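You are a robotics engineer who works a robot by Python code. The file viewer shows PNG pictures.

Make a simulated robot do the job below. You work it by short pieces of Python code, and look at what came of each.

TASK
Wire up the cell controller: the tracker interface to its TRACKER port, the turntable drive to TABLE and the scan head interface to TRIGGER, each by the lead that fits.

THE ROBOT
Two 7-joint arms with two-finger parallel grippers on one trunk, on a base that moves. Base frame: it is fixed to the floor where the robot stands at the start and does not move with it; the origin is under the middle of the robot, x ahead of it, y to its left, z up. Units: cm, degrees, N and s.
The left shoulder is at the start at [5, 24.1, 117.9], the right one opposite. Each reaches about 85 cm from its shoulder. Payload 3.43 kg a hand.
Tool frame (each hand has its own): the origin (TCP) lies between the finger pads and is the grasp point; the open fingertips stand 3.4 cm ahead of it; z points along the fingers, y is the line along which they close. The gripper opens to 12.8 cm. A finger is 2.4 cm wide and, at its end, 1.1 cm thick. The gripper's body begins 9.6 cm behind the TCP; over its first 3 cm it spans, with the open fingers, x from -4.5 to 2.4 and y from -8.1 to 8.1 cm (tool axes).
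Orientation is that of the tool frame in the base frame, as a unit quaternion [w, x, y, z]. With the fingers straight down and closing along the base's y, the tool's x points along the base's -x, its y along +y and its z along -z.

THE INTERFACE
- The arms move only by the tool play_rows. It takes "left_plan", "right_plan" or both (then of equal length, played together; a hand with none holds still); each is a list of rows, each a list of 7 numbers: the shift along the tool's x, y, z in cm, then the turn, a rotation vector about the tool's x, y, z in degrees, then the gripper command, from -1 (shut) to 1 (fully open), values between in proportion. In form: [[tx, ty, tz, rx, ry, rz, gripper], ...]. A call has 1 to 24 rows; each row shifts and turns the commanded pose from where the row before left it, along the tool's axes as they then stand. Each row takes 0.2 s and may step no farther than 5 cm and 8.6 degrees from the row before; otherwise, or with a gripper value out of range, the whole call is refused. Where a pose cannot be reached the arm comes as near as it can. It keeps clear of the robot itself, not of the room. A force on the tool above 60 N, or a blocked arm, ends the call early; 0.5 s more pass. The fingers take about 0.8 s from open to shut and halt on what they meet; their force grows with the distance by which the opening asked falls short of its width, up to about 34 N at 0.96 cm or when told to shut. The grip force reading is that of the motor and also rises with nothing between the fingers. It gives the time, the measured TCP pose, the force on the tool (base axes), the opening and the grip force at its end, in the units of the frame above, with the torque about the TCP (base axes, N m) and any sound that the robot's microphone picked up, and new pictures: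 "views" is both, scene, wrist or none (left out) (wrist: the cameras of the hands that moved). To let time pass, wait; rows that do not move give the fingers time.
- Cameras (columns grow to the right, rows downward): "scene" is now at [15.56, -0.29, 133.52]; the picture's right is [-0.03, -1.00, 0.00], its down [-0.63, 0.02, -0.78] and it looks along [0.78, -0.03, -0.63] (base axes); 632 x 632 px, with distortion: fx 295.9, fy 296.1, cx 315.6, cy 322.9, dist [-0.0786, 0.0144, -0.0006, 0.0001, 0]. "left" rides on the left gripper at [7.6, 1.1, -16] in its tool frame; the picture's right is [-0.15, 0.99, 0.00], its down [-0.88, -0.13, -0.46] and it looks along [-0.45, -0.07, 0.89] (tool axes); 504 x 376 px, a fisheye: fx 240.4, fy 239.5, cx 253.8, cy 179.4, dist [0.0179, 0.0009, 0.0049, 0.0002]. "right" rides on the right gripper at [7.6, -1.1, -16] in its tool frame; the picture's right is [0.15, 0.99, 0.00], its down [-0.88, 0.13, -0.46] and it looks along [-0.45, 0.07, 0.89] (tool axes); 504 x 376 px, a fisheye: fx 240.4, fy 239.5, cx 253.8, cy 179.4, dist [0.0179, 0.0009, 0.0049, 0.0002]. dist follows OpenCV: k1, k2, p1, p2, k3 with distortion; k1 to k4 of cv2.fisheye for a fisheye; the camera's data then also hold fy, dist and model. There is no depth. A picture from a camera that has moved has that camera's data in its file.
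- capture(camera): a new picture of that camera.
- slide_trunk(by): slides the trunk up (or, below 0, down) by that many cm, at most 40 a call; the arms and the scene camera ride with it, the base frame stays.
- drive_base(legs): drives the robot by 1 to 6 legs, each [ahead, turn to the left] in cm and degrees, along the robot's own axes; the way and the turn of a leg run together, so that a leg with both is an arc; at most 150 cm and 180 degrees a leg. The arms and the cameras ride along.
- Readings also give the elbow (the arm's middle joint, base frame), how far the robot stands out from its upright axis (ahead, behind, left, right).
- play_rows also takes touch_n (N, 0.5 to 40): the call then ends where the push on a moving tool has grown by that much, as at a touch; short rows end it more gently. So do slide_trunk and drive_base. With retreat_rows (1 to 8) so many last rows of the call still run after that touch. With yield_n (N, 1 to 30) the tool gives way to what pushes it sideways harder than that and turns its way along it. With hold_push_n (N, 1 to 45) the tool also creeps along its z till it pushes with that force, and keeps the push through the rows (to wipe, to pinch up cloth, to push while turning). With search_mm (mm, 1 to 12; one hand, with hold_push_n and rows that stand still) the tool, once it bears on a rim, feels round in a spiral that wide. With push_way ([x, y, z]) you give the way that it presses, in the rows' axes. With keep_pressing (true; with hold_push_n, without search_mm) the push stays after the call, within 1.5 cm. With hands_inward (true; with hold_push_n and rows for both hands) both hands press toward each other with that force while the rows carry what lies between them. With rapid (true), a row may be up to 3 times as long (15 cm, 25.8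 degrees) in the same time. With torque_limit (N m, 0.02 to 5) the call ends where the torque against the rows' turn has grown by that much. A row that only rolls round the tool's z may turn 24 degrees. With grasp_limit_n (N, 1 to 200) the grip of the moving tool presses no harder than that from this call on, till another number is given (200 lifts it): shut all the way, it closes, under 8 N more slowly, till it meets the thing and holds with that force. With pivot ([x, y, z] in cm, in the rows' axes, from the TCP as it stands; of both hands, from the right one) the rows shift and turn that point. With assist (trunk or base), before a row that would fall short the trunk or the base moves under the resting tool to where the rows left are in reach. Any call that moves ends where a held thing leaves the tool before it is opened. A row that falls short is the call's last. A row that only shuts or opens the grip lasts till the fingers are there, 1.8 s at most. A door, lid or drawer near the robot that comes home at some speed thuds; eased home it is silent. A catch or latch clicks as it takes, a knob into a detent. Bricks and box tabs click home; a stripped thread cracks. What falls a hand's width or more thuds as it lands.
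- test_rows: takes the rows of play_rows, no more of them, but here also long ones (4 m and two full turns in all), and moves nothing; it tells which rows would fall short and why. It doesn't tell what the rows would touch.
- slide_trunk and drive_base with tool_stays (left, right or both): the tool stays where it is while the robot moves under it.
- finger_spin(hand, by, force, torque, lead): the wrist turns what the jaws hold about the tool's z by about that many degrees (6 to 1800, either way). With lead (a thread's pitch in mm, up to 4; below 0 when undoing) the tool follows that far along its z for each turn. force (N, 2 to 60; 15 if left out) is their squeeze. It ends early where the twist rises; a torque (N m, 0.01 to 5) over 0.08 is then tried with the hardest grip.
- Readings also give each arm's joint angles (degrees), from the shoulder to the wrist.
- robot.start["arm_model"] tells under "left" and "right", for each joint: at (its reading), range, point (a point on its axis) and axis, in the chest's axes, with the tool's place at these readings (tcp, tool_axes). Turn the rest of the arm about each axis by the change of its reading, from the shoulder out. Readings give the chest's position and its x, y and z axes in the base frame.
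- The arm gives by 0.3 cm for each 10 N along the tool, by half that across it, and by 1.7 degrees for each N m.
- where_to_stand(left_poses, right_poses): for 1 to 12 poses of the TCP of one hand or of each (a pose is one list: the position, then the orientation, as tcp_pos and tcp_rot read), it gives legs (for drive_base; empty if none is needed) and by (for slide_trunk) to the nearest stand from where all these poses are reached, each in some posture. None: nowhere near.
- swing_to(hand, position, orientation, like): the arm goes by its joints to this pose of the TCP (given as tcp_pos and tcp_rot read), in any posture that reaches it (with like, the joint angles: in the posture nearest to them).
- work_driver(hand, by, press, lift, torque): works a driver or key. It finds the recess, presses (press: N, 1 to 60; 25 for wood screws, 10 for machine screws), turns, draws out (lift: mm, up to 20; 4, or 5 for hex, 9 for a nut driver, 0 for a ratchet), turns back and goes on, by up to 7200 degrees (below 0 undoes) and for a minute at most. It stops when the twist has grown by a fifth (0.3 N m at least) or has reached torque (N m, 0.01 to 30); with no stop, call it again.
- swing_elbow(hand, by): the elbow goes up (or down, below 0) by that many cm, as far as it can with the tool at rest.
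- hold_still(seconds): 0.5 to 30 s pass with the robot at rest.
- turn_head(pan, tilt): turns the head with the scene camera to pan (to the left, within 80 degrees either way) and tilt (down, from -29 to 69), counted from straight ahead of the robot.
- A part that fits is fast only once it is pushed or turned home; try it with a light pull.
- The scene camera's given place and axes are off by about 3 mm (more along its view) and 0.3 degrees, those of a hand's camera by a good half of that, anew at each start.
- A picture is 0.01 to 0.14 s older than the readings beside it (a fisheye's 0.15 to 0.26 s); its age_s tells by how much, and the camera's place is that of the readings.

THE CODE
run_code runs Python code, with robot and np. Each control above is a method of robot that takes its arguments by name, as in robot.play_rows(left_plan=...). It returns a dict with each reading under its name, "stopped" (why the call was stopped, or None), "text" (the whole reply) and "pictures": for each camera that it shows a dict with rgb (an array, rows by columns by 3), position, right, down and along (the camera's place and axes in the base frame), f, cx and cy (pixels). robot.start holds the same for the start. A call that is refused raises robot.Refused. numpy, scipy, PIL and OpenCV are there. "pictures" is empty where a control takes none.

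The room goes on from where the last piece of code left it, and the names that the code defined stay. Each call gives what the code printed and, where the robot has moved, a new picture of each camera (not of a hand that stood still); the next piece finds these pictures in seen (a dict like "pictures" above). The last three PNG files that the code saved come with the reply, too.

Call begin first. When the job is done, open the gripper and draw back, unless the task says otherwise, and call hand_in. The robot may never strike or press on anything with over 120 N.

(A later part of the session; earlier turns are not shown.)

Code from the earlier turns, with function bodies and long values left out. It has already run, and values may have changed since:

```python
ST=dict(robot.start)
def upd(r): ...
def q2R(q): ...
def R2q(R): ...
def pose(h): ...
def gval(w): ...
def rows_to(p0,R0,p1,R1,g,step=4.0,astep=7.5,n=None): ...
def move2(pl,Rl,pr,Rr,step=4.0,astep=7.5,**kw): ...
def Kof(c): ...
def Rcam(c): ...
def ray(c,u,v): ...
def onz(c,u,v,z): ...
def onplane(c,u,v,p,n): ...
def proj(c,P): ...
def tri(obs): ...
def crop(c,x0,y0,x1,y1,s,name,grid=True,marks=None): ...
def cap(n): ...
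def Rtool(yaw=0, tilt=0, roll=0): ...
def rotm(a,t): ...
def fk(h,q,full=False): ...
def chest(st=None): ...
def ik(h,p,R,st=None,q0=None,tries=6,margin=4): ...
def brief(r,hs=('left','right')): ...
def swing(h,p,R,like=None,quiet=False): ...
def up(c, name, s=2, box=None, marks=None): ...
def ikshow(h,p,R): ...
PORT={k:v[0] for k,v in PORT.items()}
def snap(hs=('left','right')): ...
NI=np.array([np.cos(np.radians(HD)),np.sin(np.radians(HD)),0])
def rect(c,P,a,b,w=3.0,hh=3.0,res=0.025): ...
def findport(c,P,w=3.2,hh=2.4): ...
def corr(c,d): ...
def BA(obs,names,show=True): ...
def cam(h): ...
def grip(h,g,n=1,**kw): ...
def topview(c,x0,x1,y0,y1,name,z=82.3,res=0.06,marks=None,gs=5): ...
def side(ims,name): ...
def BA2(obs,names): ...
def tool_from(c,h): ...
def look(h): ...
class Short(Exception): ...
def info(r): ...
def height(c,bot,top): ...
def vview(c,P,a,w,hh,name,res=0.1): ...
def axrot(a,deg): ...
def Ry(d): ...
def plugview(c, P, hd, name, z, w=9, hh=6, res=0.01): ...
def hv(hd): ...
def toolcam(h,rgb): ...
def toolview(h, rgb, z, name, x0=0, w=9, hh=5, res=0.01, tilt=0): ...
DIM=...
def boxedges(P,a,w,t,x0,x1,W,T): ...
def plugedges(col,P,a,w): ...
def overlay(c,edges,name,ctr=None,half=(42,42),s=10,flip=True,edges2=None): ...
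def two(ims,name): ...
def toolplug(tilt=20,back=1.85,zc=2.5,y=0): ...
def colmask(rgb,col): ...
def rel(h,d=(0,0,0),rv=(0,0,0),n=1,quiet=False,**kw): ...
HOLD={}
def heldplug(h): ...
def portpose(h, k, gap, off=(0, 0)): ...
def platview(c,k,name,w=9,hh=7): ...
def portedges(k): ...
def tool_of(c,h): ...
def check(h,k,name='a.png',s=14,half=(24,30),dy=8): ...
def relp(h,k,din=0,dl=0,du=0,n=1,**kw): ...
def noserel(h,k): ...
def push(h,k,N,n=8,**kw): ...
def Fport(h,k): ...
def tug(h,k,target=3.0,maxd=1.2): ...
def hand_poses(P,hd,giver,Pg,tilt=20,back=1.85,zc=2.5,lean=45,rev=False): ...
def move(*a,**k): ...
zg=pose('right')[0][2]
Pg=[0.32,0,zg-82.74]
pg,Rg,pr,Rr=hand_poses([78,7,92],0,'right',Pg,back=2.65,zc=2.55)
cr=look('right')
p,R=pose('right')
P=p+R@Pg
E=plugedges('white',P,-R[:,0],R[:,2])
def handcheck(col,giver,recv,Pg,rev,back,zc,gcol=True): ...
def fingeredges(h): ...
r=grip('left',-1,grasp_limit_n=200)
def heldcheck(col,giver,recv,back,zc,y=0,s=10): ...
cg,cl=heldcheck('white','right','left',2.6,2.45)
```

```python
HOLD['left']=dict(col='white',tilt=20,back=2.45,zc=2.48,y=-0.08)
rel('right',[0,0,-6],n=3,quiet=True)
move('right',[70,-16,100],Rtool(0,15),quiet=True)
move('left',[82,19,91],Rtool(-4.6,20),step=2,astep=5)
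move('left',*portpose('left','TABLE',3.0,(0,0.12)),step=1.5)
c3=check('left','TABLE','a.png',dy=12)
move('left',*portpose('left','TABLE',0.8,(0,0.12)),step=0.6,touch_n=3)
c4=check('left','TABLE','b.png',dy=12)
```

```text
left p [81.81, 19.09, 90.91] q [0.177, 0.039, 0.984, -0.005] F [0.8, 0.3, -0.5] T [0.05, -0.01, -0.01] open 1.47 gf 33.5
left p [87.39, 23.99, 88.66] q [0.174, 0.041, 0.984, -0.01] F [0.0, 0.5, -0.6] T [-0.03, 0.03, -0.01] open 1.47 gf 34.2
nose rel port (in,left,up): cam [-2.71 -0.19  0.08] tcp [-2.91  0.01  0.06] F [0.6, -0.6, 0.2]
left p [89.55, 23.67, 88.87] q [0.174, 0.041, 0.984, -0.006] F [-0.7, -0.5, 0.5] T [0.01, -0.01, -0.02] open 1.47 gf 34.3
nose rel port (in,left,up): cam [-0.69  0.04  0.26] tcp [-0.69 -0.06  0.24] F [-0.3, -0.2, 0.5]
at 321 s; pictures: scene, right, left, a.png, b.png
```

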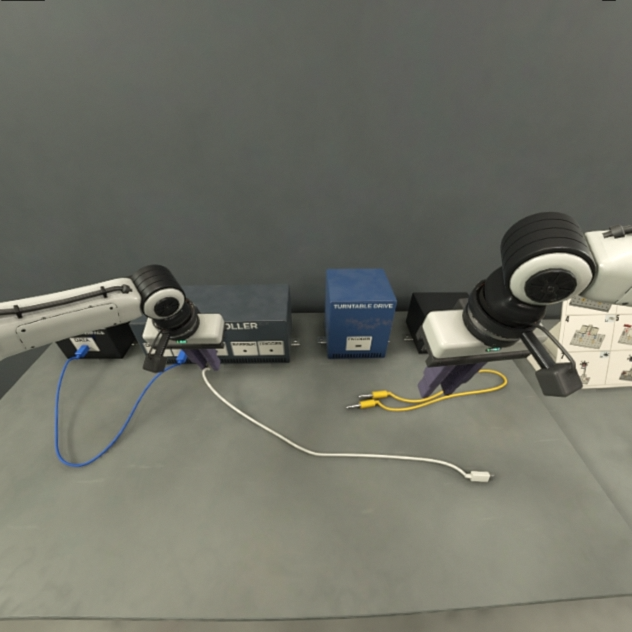

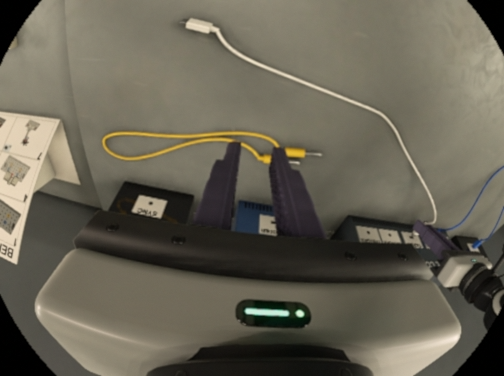

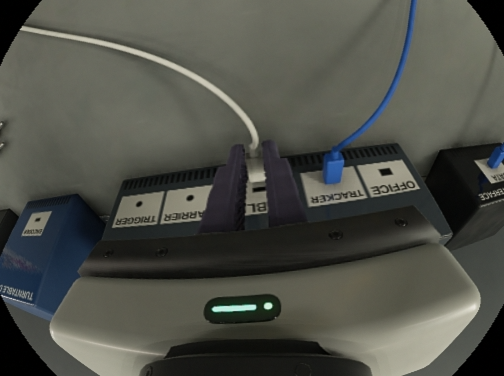

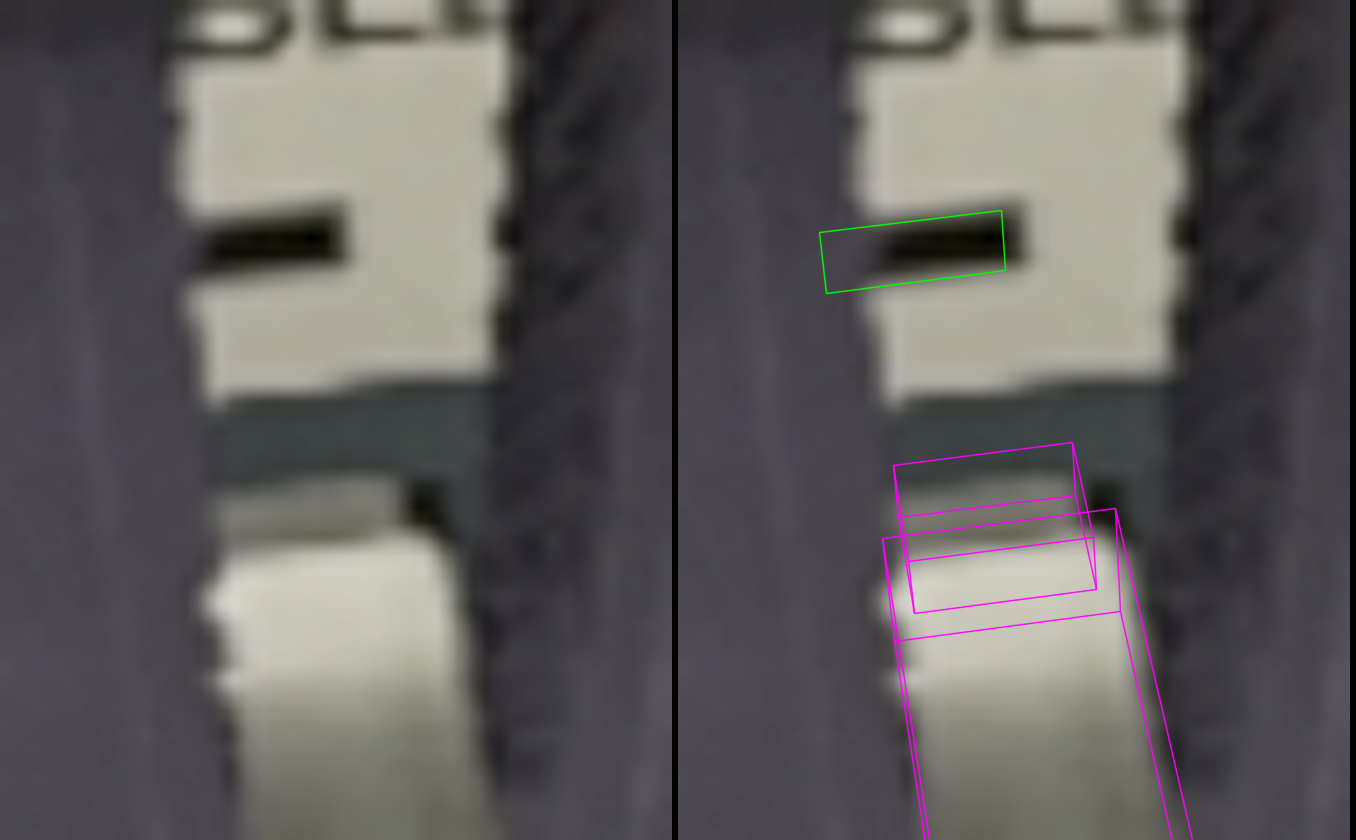

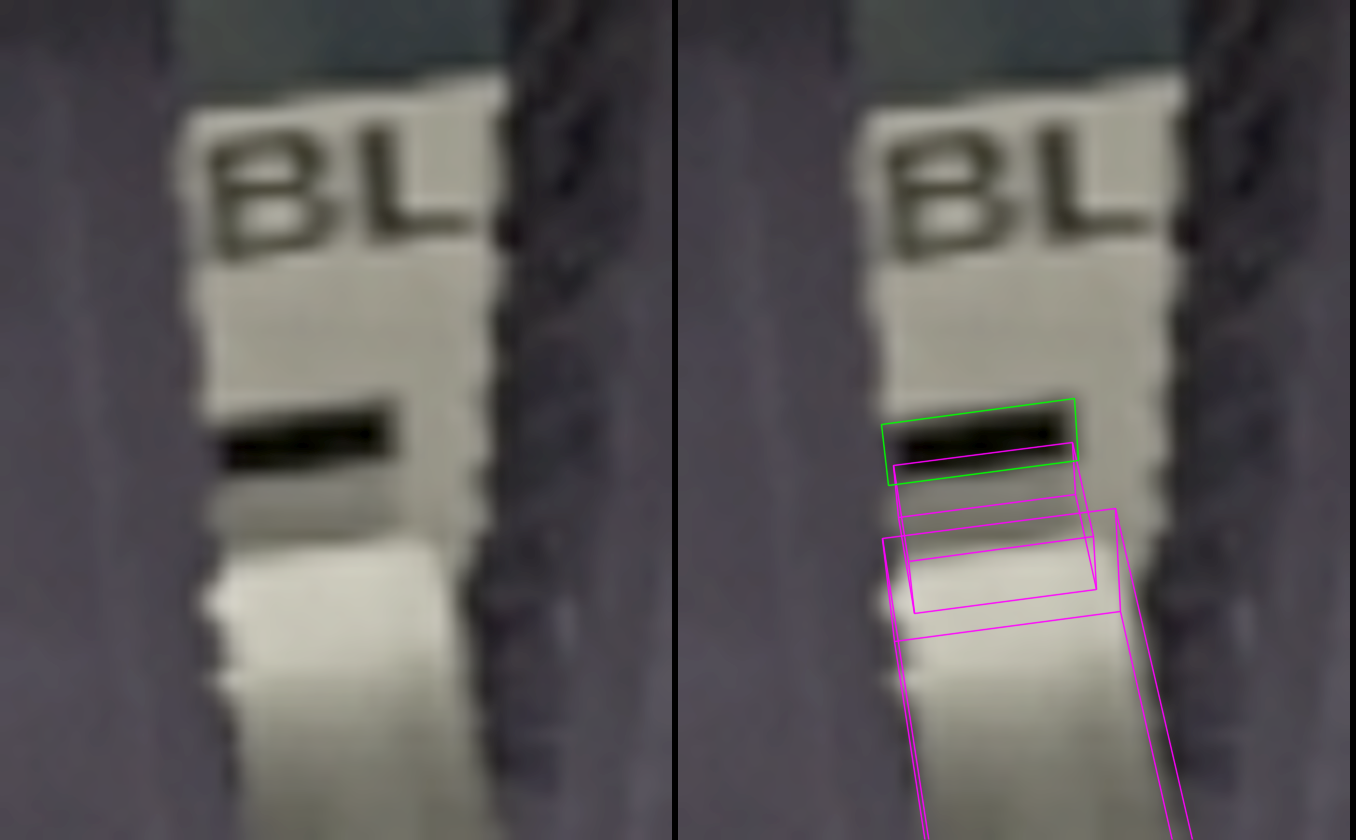

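```python
relp('left','TABLE',1.3,0,-0.04,n=16,touch_n=3.5);noserel('left','TABLE')
c5=check('left','TABLE',dy=12)
```

```text
left p [90.03, 23.68, 88.9] q [0.174, 0.041, 0.984, -0.006] F [-0.7, -0.8, 1.0] T [0.0, -0.05, -0.03] open 1.47 gf 34.3
STOPPED: stopped in row 8 (left hand): the force on the tool changed by as much as was asked; the commanded pose now lies on the row's line, as far along as the tool got
   nose [-0.22 -0.03  0.29] F [-0.63 -0.85  1.  ]
nose rel port (in,left,up): cam [-0.11 -0.12  0.29] tcp [-0.21 -0.    0.28] F [-1.1, 0.4, 2.2]
at 324 s; pictures: scene, left, a.png
```

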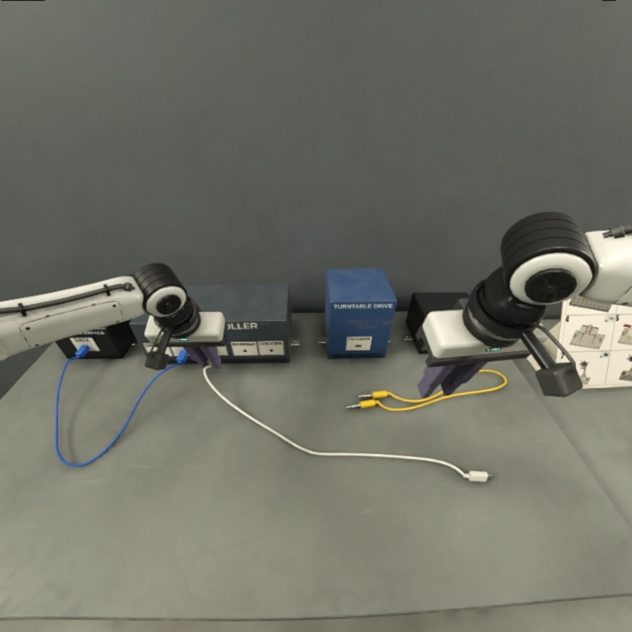

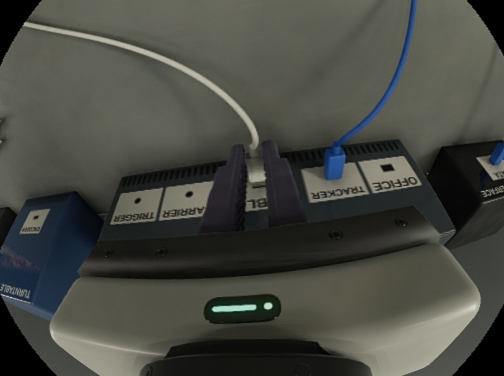

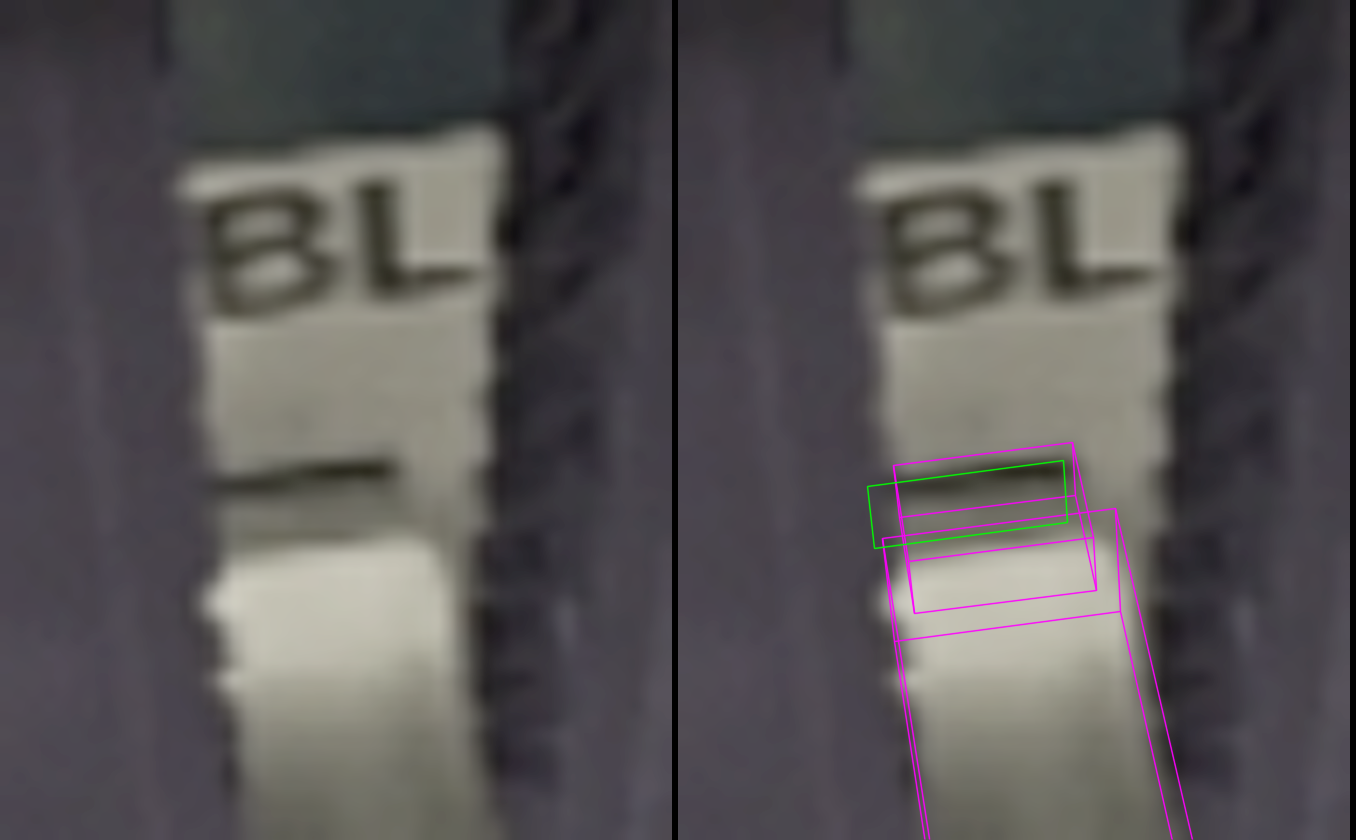

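```python
relp('left','TABLE',0,0,0.12);noserel('left','TABLE')
relp('left','TABLE',0.8,n=10,touch_n=6);d=noserel('left','TABLE')
c5=check('left','TABLE',dy=12)
```

```text
left p [90.04, 23.69, 88.92] q [0.171, 0.039, 0.984, -0.005] F [-0.5, -0.4, -0.8] T [0.03, -0.05, 0.0] open 1.47 gf 34.0
   nose [-0.22  0.    0.28] F [-0.47 -0.44 -0.8 ]
left p [90.33, 23.71, 88.92] q [0.169, 0.04, 0.985, -0.004] F [-0.7, 1.3, -1.1] T [0.06, 0.03, -0.01] open 1.47 gf 33.9
STOPPED: stopped in row 7 (left hand): the force on the tool changed by as much as was asked; the commanded pose now lies on the row's line, as far along as the tool got
   nose [0.05 0.05 0.26] F [-0.8   1.24 -1.1 ]
nose rel port (in,left,up): cam [0.21 0.04 0.07] tcp [0.05 0.04 0.26] F [-0.1, 0.6, 0.2]
at 327 s; pictures: scene, a.png
```

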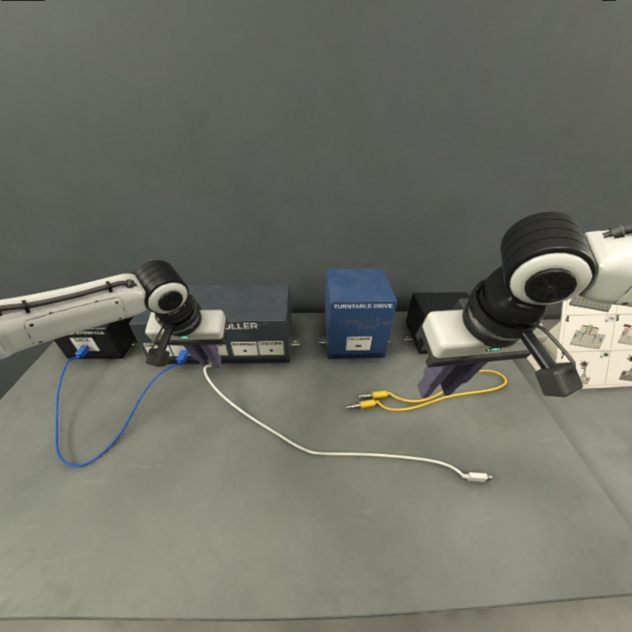

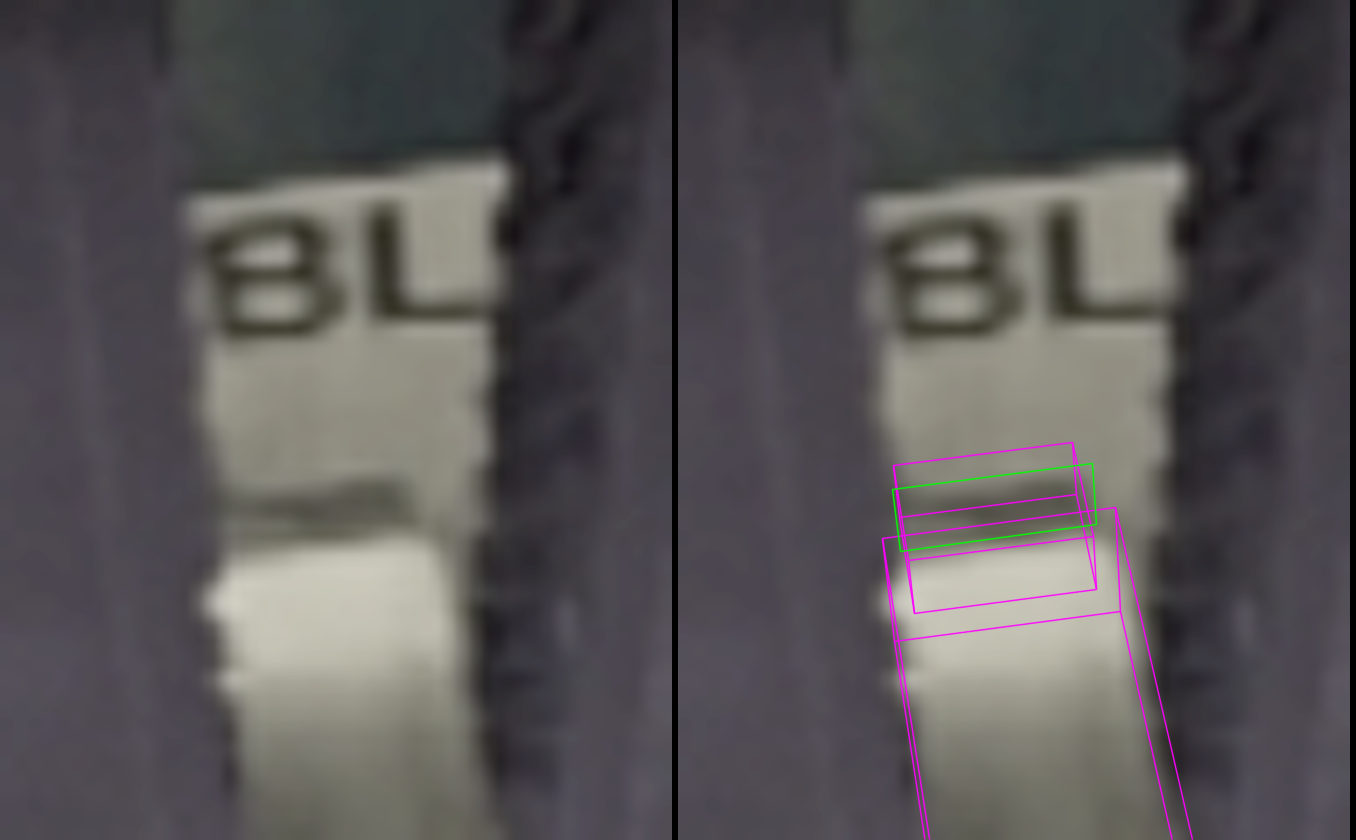

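```python
r=push('left','TABLE',14,n=10)
c5=check('left','TABLE',dy=12)
```

```text
left p [91.07, 23.48, 88.96] q [0.167, 0.041, 0.985, -0.004] F [-12.7, 2.1, 3.8] T [0.02, 0.18, 0.02] open 1.47 gf 33.9
heard snap
  >> heard: snap
   nose [ 0.8  -0.13  0.29] F [-12.83   1.07   3.8 ]
nose rel port (in,left,up): cam [ 0.89 -0.08  0.3 ] tcp [ 0.8  -0.13  0.28] F [-13.8, 1.5, 3.8]
at 330 s; pictures: scene, left, a.png
```

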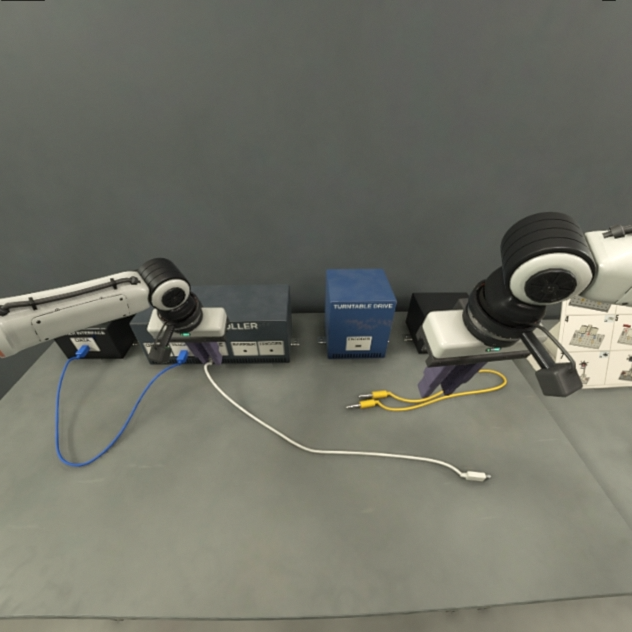

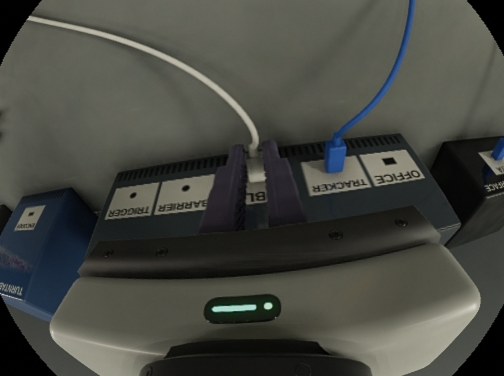

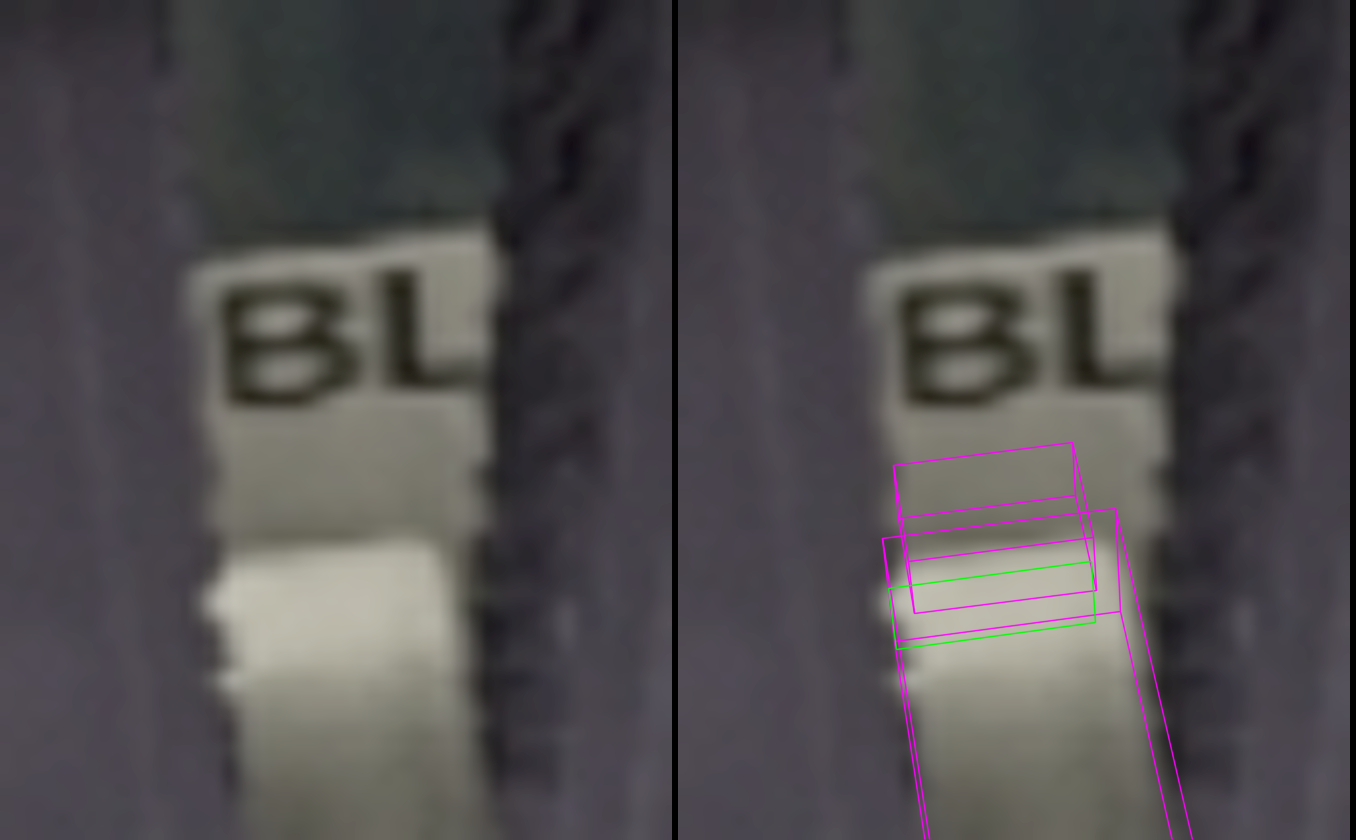

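```python
F,d=tug('left','TABLE',target=2.0);print(F,d)
relp('left','TABLE',0.05*F[0],0,0);print(Fport('left','TABLE'))
grip('left',gval(2.8))
rel('left',[0,0,-5],n=5)
move('left',[84,23,95],Rtool(5,35),g=gval(8),step=2)
cl=look('left');overlay(cl,[],'a.png',ctr=proj(cl,PORT['TABLE'])[0],half=(70,40),s=8)
S=cap('scene');pb=onz(S,476,477,83.3);pt=onz(S,492,477.5,83.0);hd=np.degrees(np.arctan2(*(pt-pb)[1::-1]));print(pb,pt,hd)
crop(S,450,460,505,495,14,'b.png')
```

```text
nose [ 0.8  -0.13  0.28] F [-14.02   0.98   3.4 ]
   nose [ 0.8  -0.13  0.29] F [-8.06 -0.85  1.7 ]
   nose [ 0.79 -0.13  0.28] F [-7.03  0.04  1.3 ]
   nose [ 0.8  -0.12  0.29] F [-2.33  1.52 -2.  ]
   nose [ 0.79 -0.12  0.28] F [-3.45  0.52 -0.5 ]
   nose [ 0.8  -0.12  0.29] F [-0.26 -0.52  0.4 ]
   nose [ 0.8  -0.12  0.3 ] F [ 3.2   0.16 -0.8 ]
[ 3.2   0.16 -0.8 ] 0.6600000000000001
left p [91.05, 23.48, 88.93] q [0.171, 0.04, 0.984, -0.002] F [-2.8, -0.5, 1.2] T [0.01, 0.0, -0.02] open 1.47 gf 33.7
[-2.84 -0.83  0.1 ]
left p [91.11, 23.59, 88.93] q [0.17, 0.039, 0.985, -0.008] F [0.2, 0.9, 0.4] T [-0.01, 0.0, 0.0] open 2.78 gf 0.1
left p [89.41, 23.81, 93.6] q [0.17, 0.039, 0.985, -0.008] F [0.1, 0.2, -0.8] T [-0.01, 0.02, 0.01] open 2.78 gf 0.0
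left p [83.91, 22.79, 95.05] q [0.302, -0.042, 0.952, 0.016] F [0.8, 0.1, -0.6] T [-0.02, 0.02, -0.03] open 8.05 gf 0.1
[ 62.19 -23.54  83.3 ] [ 61.81 -26.44  83.  ] -97.52166259175779
at 340 s; pictures: scene, left, a.png, b.png
```

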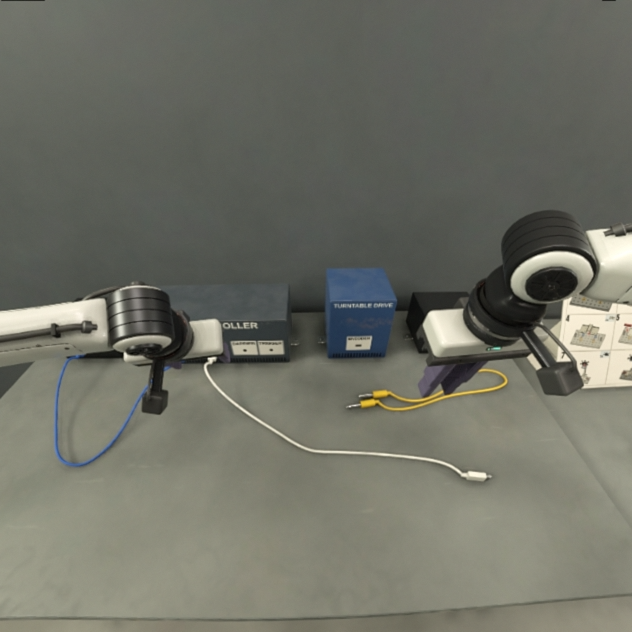

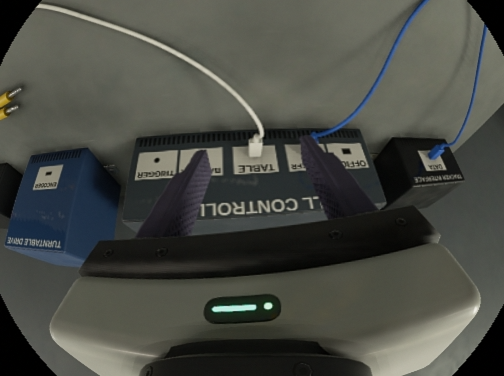

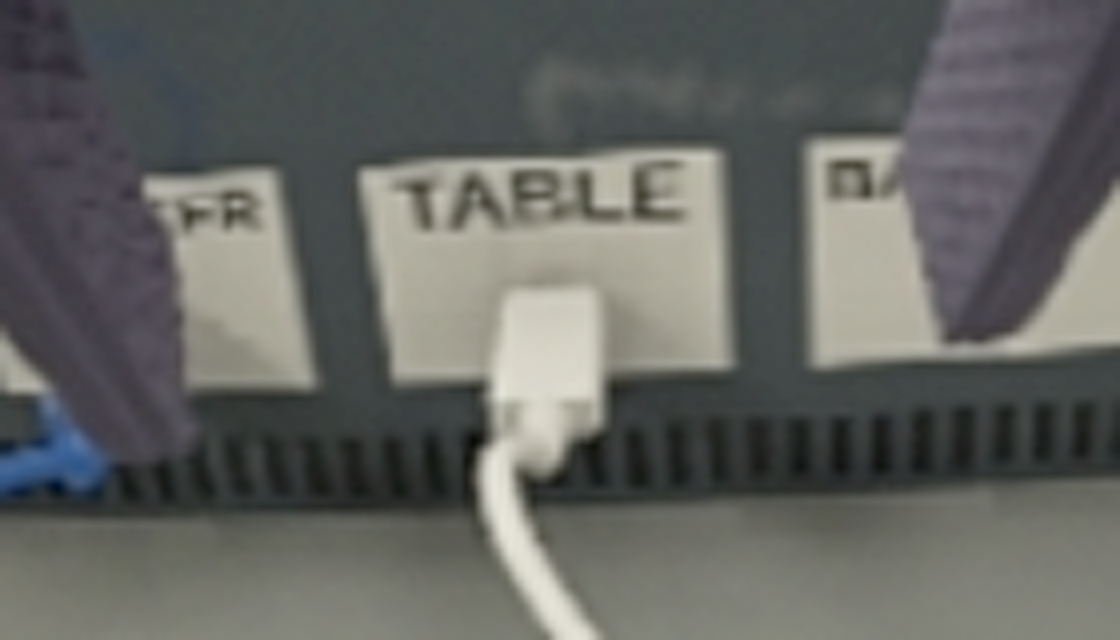

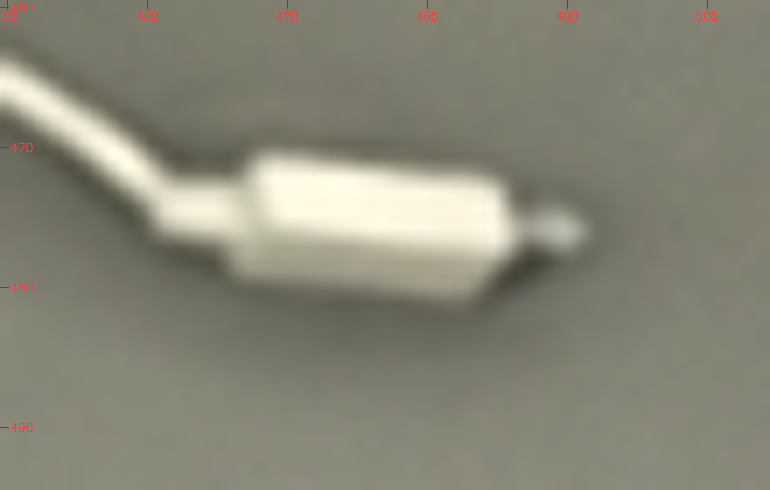

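```python
move('left',[76,30,102],Rtool(-10,20),g=gval(3.2),quiet=True)
for t in(20,25,30):
    R=Rtool(-4.6,t);ikshow('left',PORT['ENCODER']-NI*2.3-R@[0,0,2.5],R)
hd=-102
move('right',[64,-22,96],Rtool(50,0),g=gval(2.8),quiet=True)
move('right',[pb[0]-0.3,pb[1]-1.7,88],Rtool(hd+180,0),step=2)
c=look('right');f=plugview(c,pb,hd,'a.png',83.5)
```

```text
left 1.19 [ 81. -19. -90.  35.  66. -72.  57.] [33.33 12.13 -4.3 ]
left 0.21 [ 80. -19. -90.  38.  60. -71.  61.] [33.23 12.13 -4.92]
left 0.0 [ 81. -17. -96.  45.  58. -69.  69.] [33.77 13.36 -4.6 ]
right p [61.7, -24.98, 87.96] q [-0.001, -0.627, 0.779, -0.001] F [1.5, 0.3, 0.9] T [0.01, -0.02, 0.0] open 2.82 gf 0.1
at 345 s; pictures: scene, right, left, a.png
```

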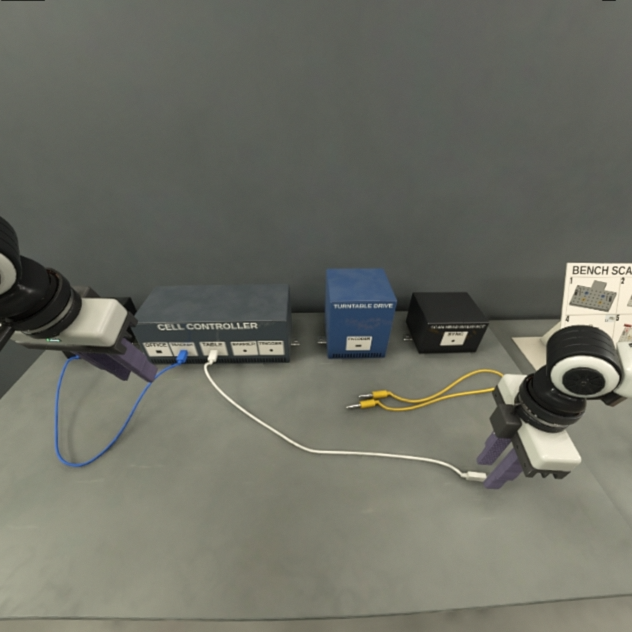

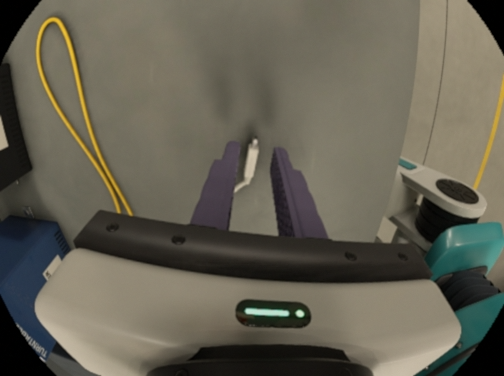

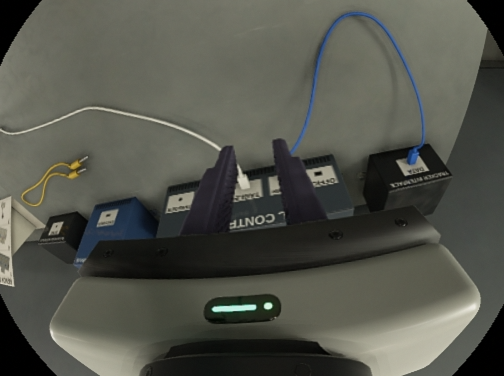

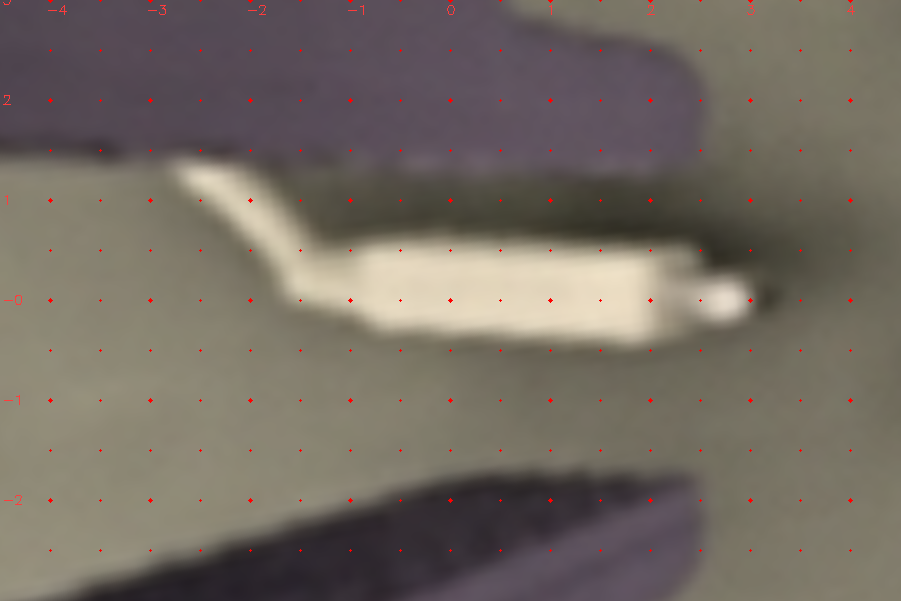

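```python
Pf=f(652,297);hd=-102-2.8;R=Rtool(hd+180,0)
p,_=pose('right');move('right',p+[0,0,4],quiet=True)
r=upd(robot.drive_base(legs=[[0,-10]],touch_n=10));brief(r);print(r['robot x, y, heading'])
for t in(20,25):
    R_=Rtool(-4.6,t);ikshow('left',PORT['ENCODER']-NI*2.3-R_@[0,0,2.5],R_)
t=Pf+hv(hd)*0.3;t[2]=90
move('right',t,R,step=2,quiet=True);t[2]=87.6
move('right',t,R,step=1)
c=look('right');toolview('right',c['rgb'],pose('right')[0][2]-83.5,'a.png')
```

```text
left p [79.33, 21.4, 102.11] q [0.172, 0.17, 0.97, -0.031] F [0.6, 0.3, 0.5] T [0.01, 0.0, 0.0] open 3.21 gf 0.0
right p [55.68, -30.29, 92.15] q [0.0, -0.557, 0.831, -0.001] F [-0.6, 0.1, 0.3] T [-0.02, -0.03, 0.03] open 2.82 gf 0.0
[29.19, 6.47, -14.4]
left 0.0 [ 84.  -4. -94.  50.  69. -74.  67.] [35.59 20.1  -3.61]
left 0.0 [ 83.  -1. -95.  57.  63. -74.  73.] [35.68 21.33 -4.  ]
right p [61.79, -25.73, 87.52] q [0.001, -0.611, 0.792, 0.001] F [-0.1, 0.0, -0.9] T [-0.03, 0.03, 0.01] open 2.82 gf 0.0
at 351 s; pictures: scene, right, left, a.png
```

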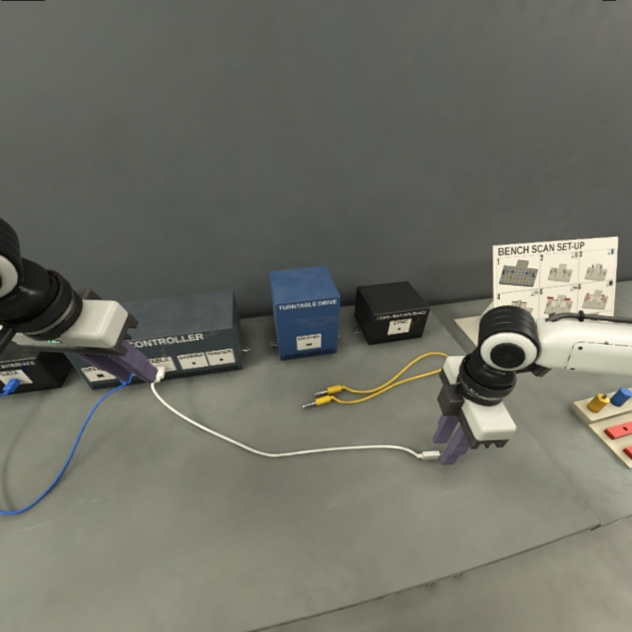

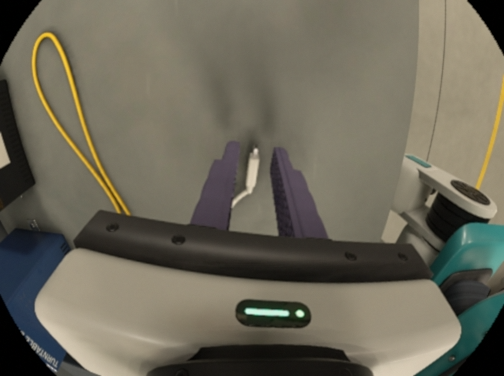

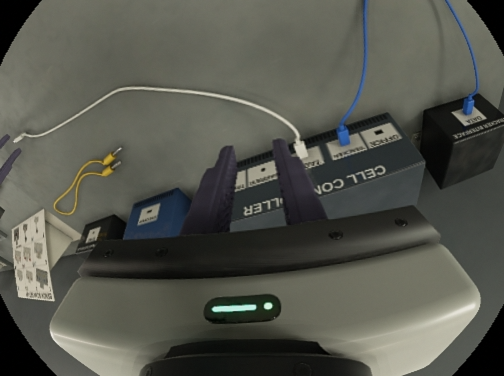

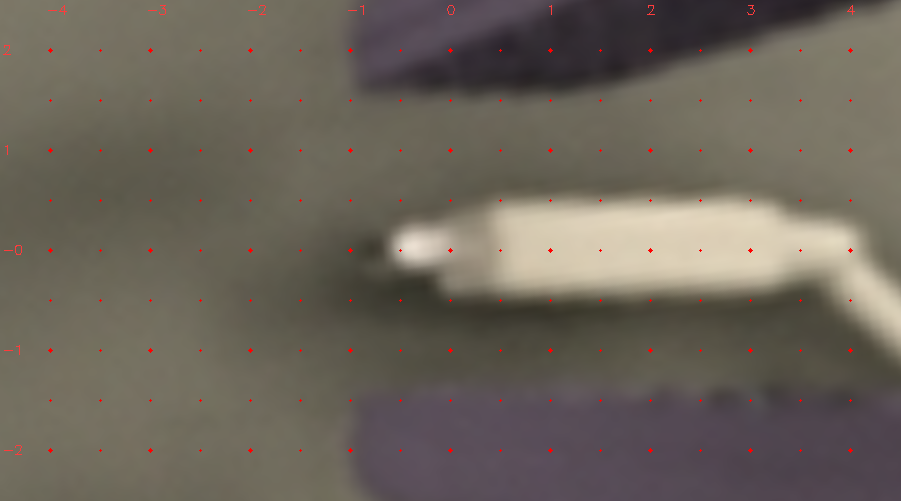

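```python
rel('right',[-0.08,0.03,1.95],n=6,touch_n=3);zg=pose('right')[0][2]
r=grip('right',-1,grasp_limit_n=25)
assert 0.75<r['right_opening']<1.1
p,R=pose('right');r=move('right',p+[0.2,0.4,1.5],R,step=0.5)
Pg=[-0.3,0,zg-82.74]
move('right',[67,-20,89],Rtool(90,0),step=1.5,astep=5)
move('right',[73,-12,91],Rtool(120,0),step=2,astep=5)
pg,Rg,pr,Rr=hand_poses([78,-5,92],-35,'right',Pg,back=2.6,zc=2.5,rev=True)
move('right',pg,Rg,step=2,astep=5)
move('left',pr-Rr[:,2]*7,Rr,g=gval(3.2))
cr=look('right');cl=cam('left')
p,R=pose('right');P=p+R@Pg;E=plugedges('white',P,R[:,0],R[:,2])
two([overlay(cl,E,None,s=8),overlay(cr,E,None,s=8)],'a.png')
```

```text
right p [61.65, -25.8, 85.65] q [0.001, -0.61, 0.792, 0.001] F [-0.2, -0.4, 0.1] T [0.0, 0.0, -0.01] open 2.82 gf 0.1
right p [61.6, -25.75, 85.65] q [-0.003, -0.61, 0.792, -0.001] F [0.0, 0.2, -1.7] T [0.0, -0.02, 0.03] open 0.8 gf 24.1
right p [61.81, -25.41, 87.21] q [-0.002, -0.61, 0.792, -0.002] F [0.1, 0.0, -0.8] T [0.0, 0.06, 0.0] open 0.8 gf 24.2
right p [67.07, -20.0, 88.95] q [0.001, -0.707, 0.707, 0.001] F [-0.6, -0.1, 0.3] T [0.01, 0.03, 0.01] open 0.8 gf 24.2
right p [73.0, -12.09, 90.88] q [-0.001, 0.865, -0.501, 0.001] F [-0.8, 0.7, 1.3] T [0.03, 0.04, -0.04] open 0.8 gf 24.1
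right p [77.39, -6.71, 94.16] q [-0.364, 0.882, -0.278, 0.113] F [0.0, -0.2, -0.9] T [0.04, 0.0, 0.0] open 0.8 gf 24.3
left p [76.64, 3.56, 98.44] q [0.038, 0.211, 0.887, -0.409] F [-0.5, 0.0, 0.1] T [-0.02, -0.03, 0.04] open 3.21 gf 0.1
at 363 s; pictures: scene, right, left, a.png
```

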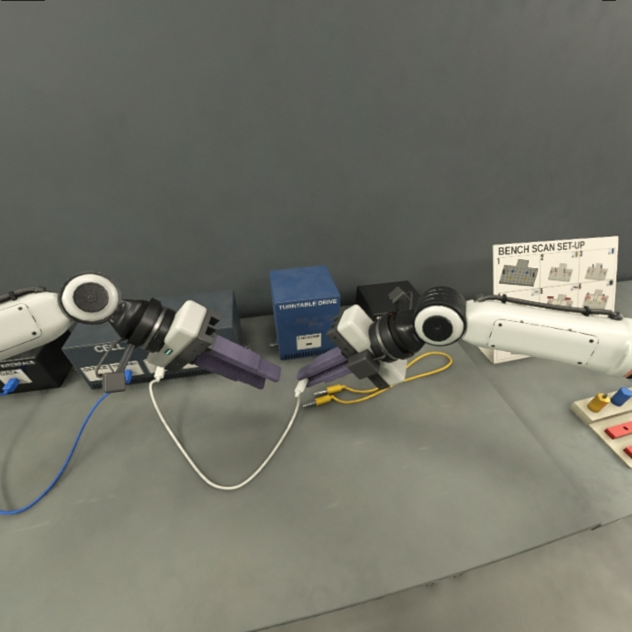

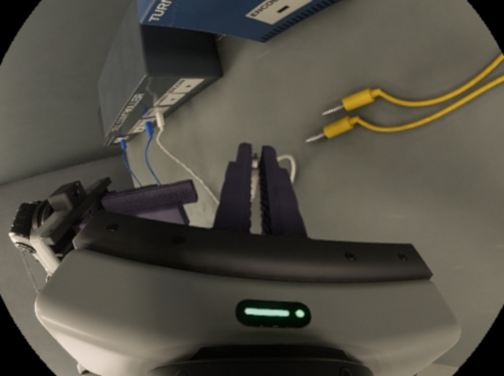

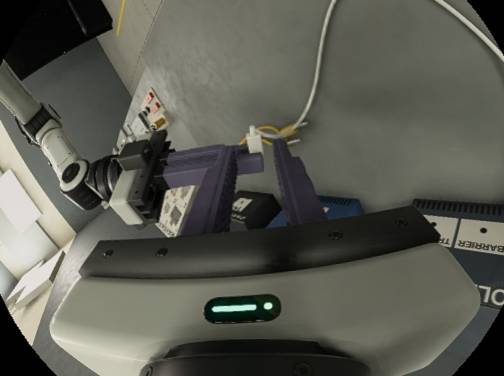

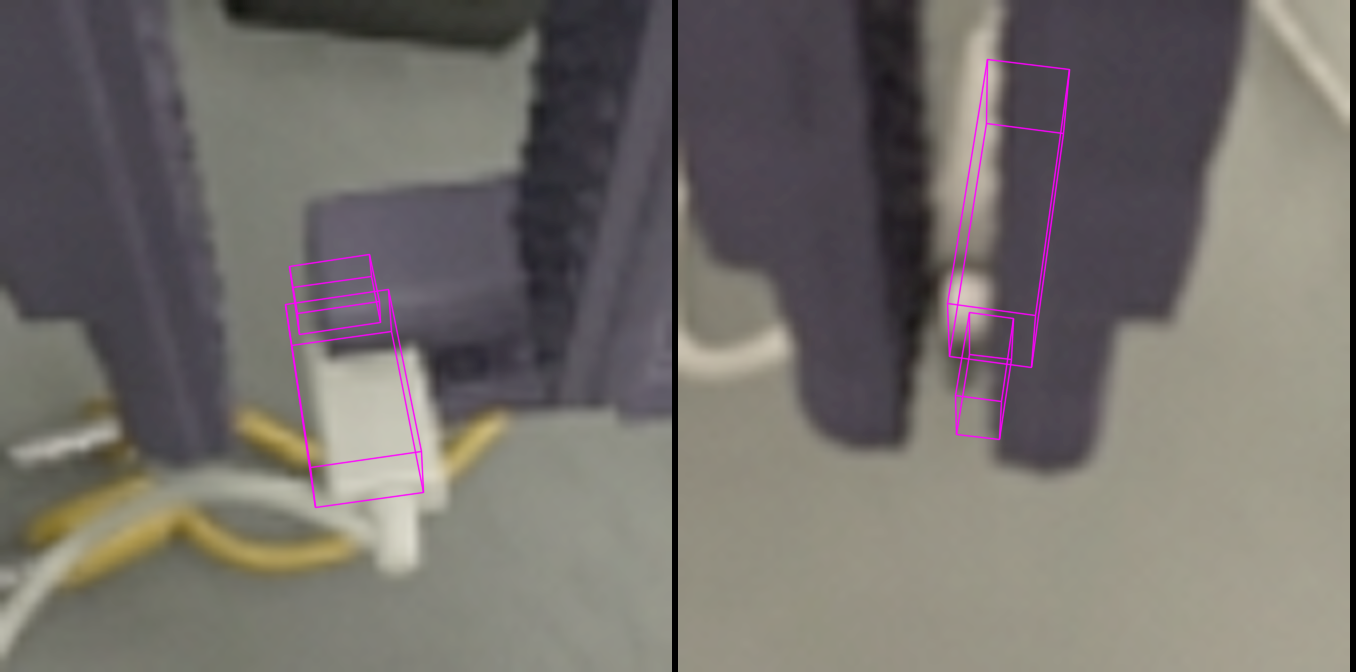

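```python
S=cap('scene');crop(S,255,355,335,455,8,'a.png');crop(cl,235,70,335,170,8,'b.png');crop(cr,230,130,320,220,8,'c.png')
p,R=pose('right');print(proj(S,p+R@Pg-R[:,0]*4),proj(cl,p+R@Pg-R[:,0]*4),proj(cr,p+R@Pg-R[:,0]*4))
```

```text
[[296.48 396.28]] [[254.16 129.06]] [[245.52 198.46]]
at 363 s; pictures: a.png, b.png, c.png
```

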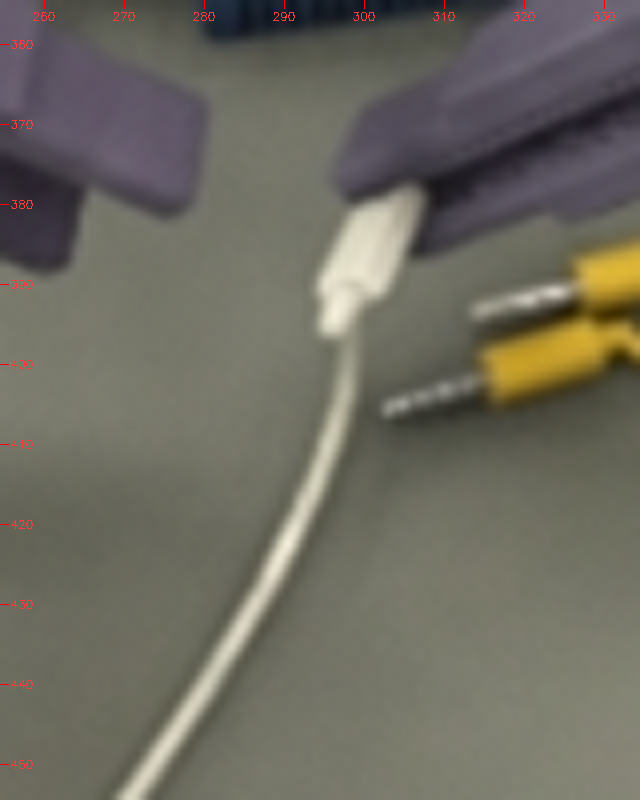

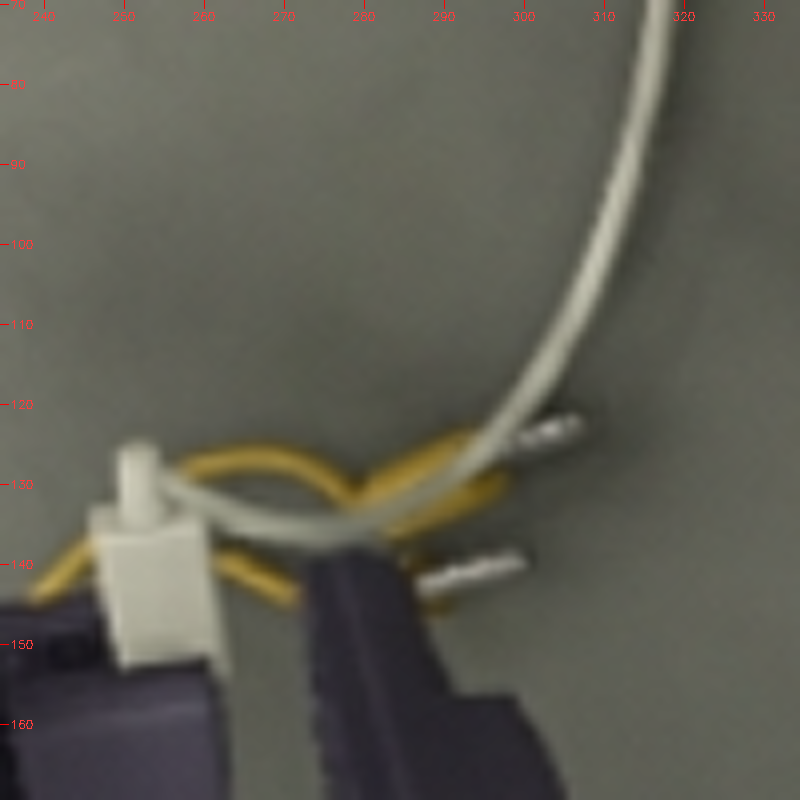

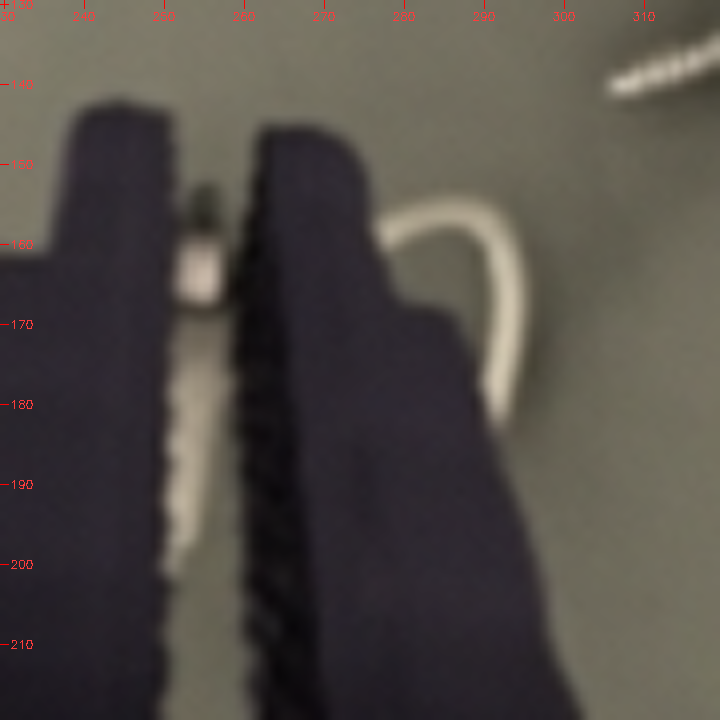

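```python
pg,Rg,pr,Rr=hand_poses([82,-10,92],-35,'right',Pg,back=2.6,zc=2.5,rev=True)
move('right',pg,Rg,step=1.5,astep=5)
move('left',pr-Rr[:,2]*6,Rr,step=2)
cr=look('right');cl=cam('left')
p,R=pose('right');P=p+R@Pg;E=plugedges('white',P,R[:,0],R[:,2])
two([overlay(cl,E,None,s=8),overlay(cr,E,None,s=8)],'a.png')
```

```text
right p [80.87, -12.1, 94.05] q [-0.365, 0.882, -0.276, 0.116] F [0.8, 0.7, 0.1] T [0.03, 0.0, -0.01] open 0.8 gf 24.3
left p [80.71, -2.08, 97.56] q [0.038, 0.212, 0.887, -0.409] F [0.8, 0.1, 0.7] T [0.02, 0.02, 0.01] open 3.21 gf 0.0
at 366 s; pictures: scene, right, left, a.png
```

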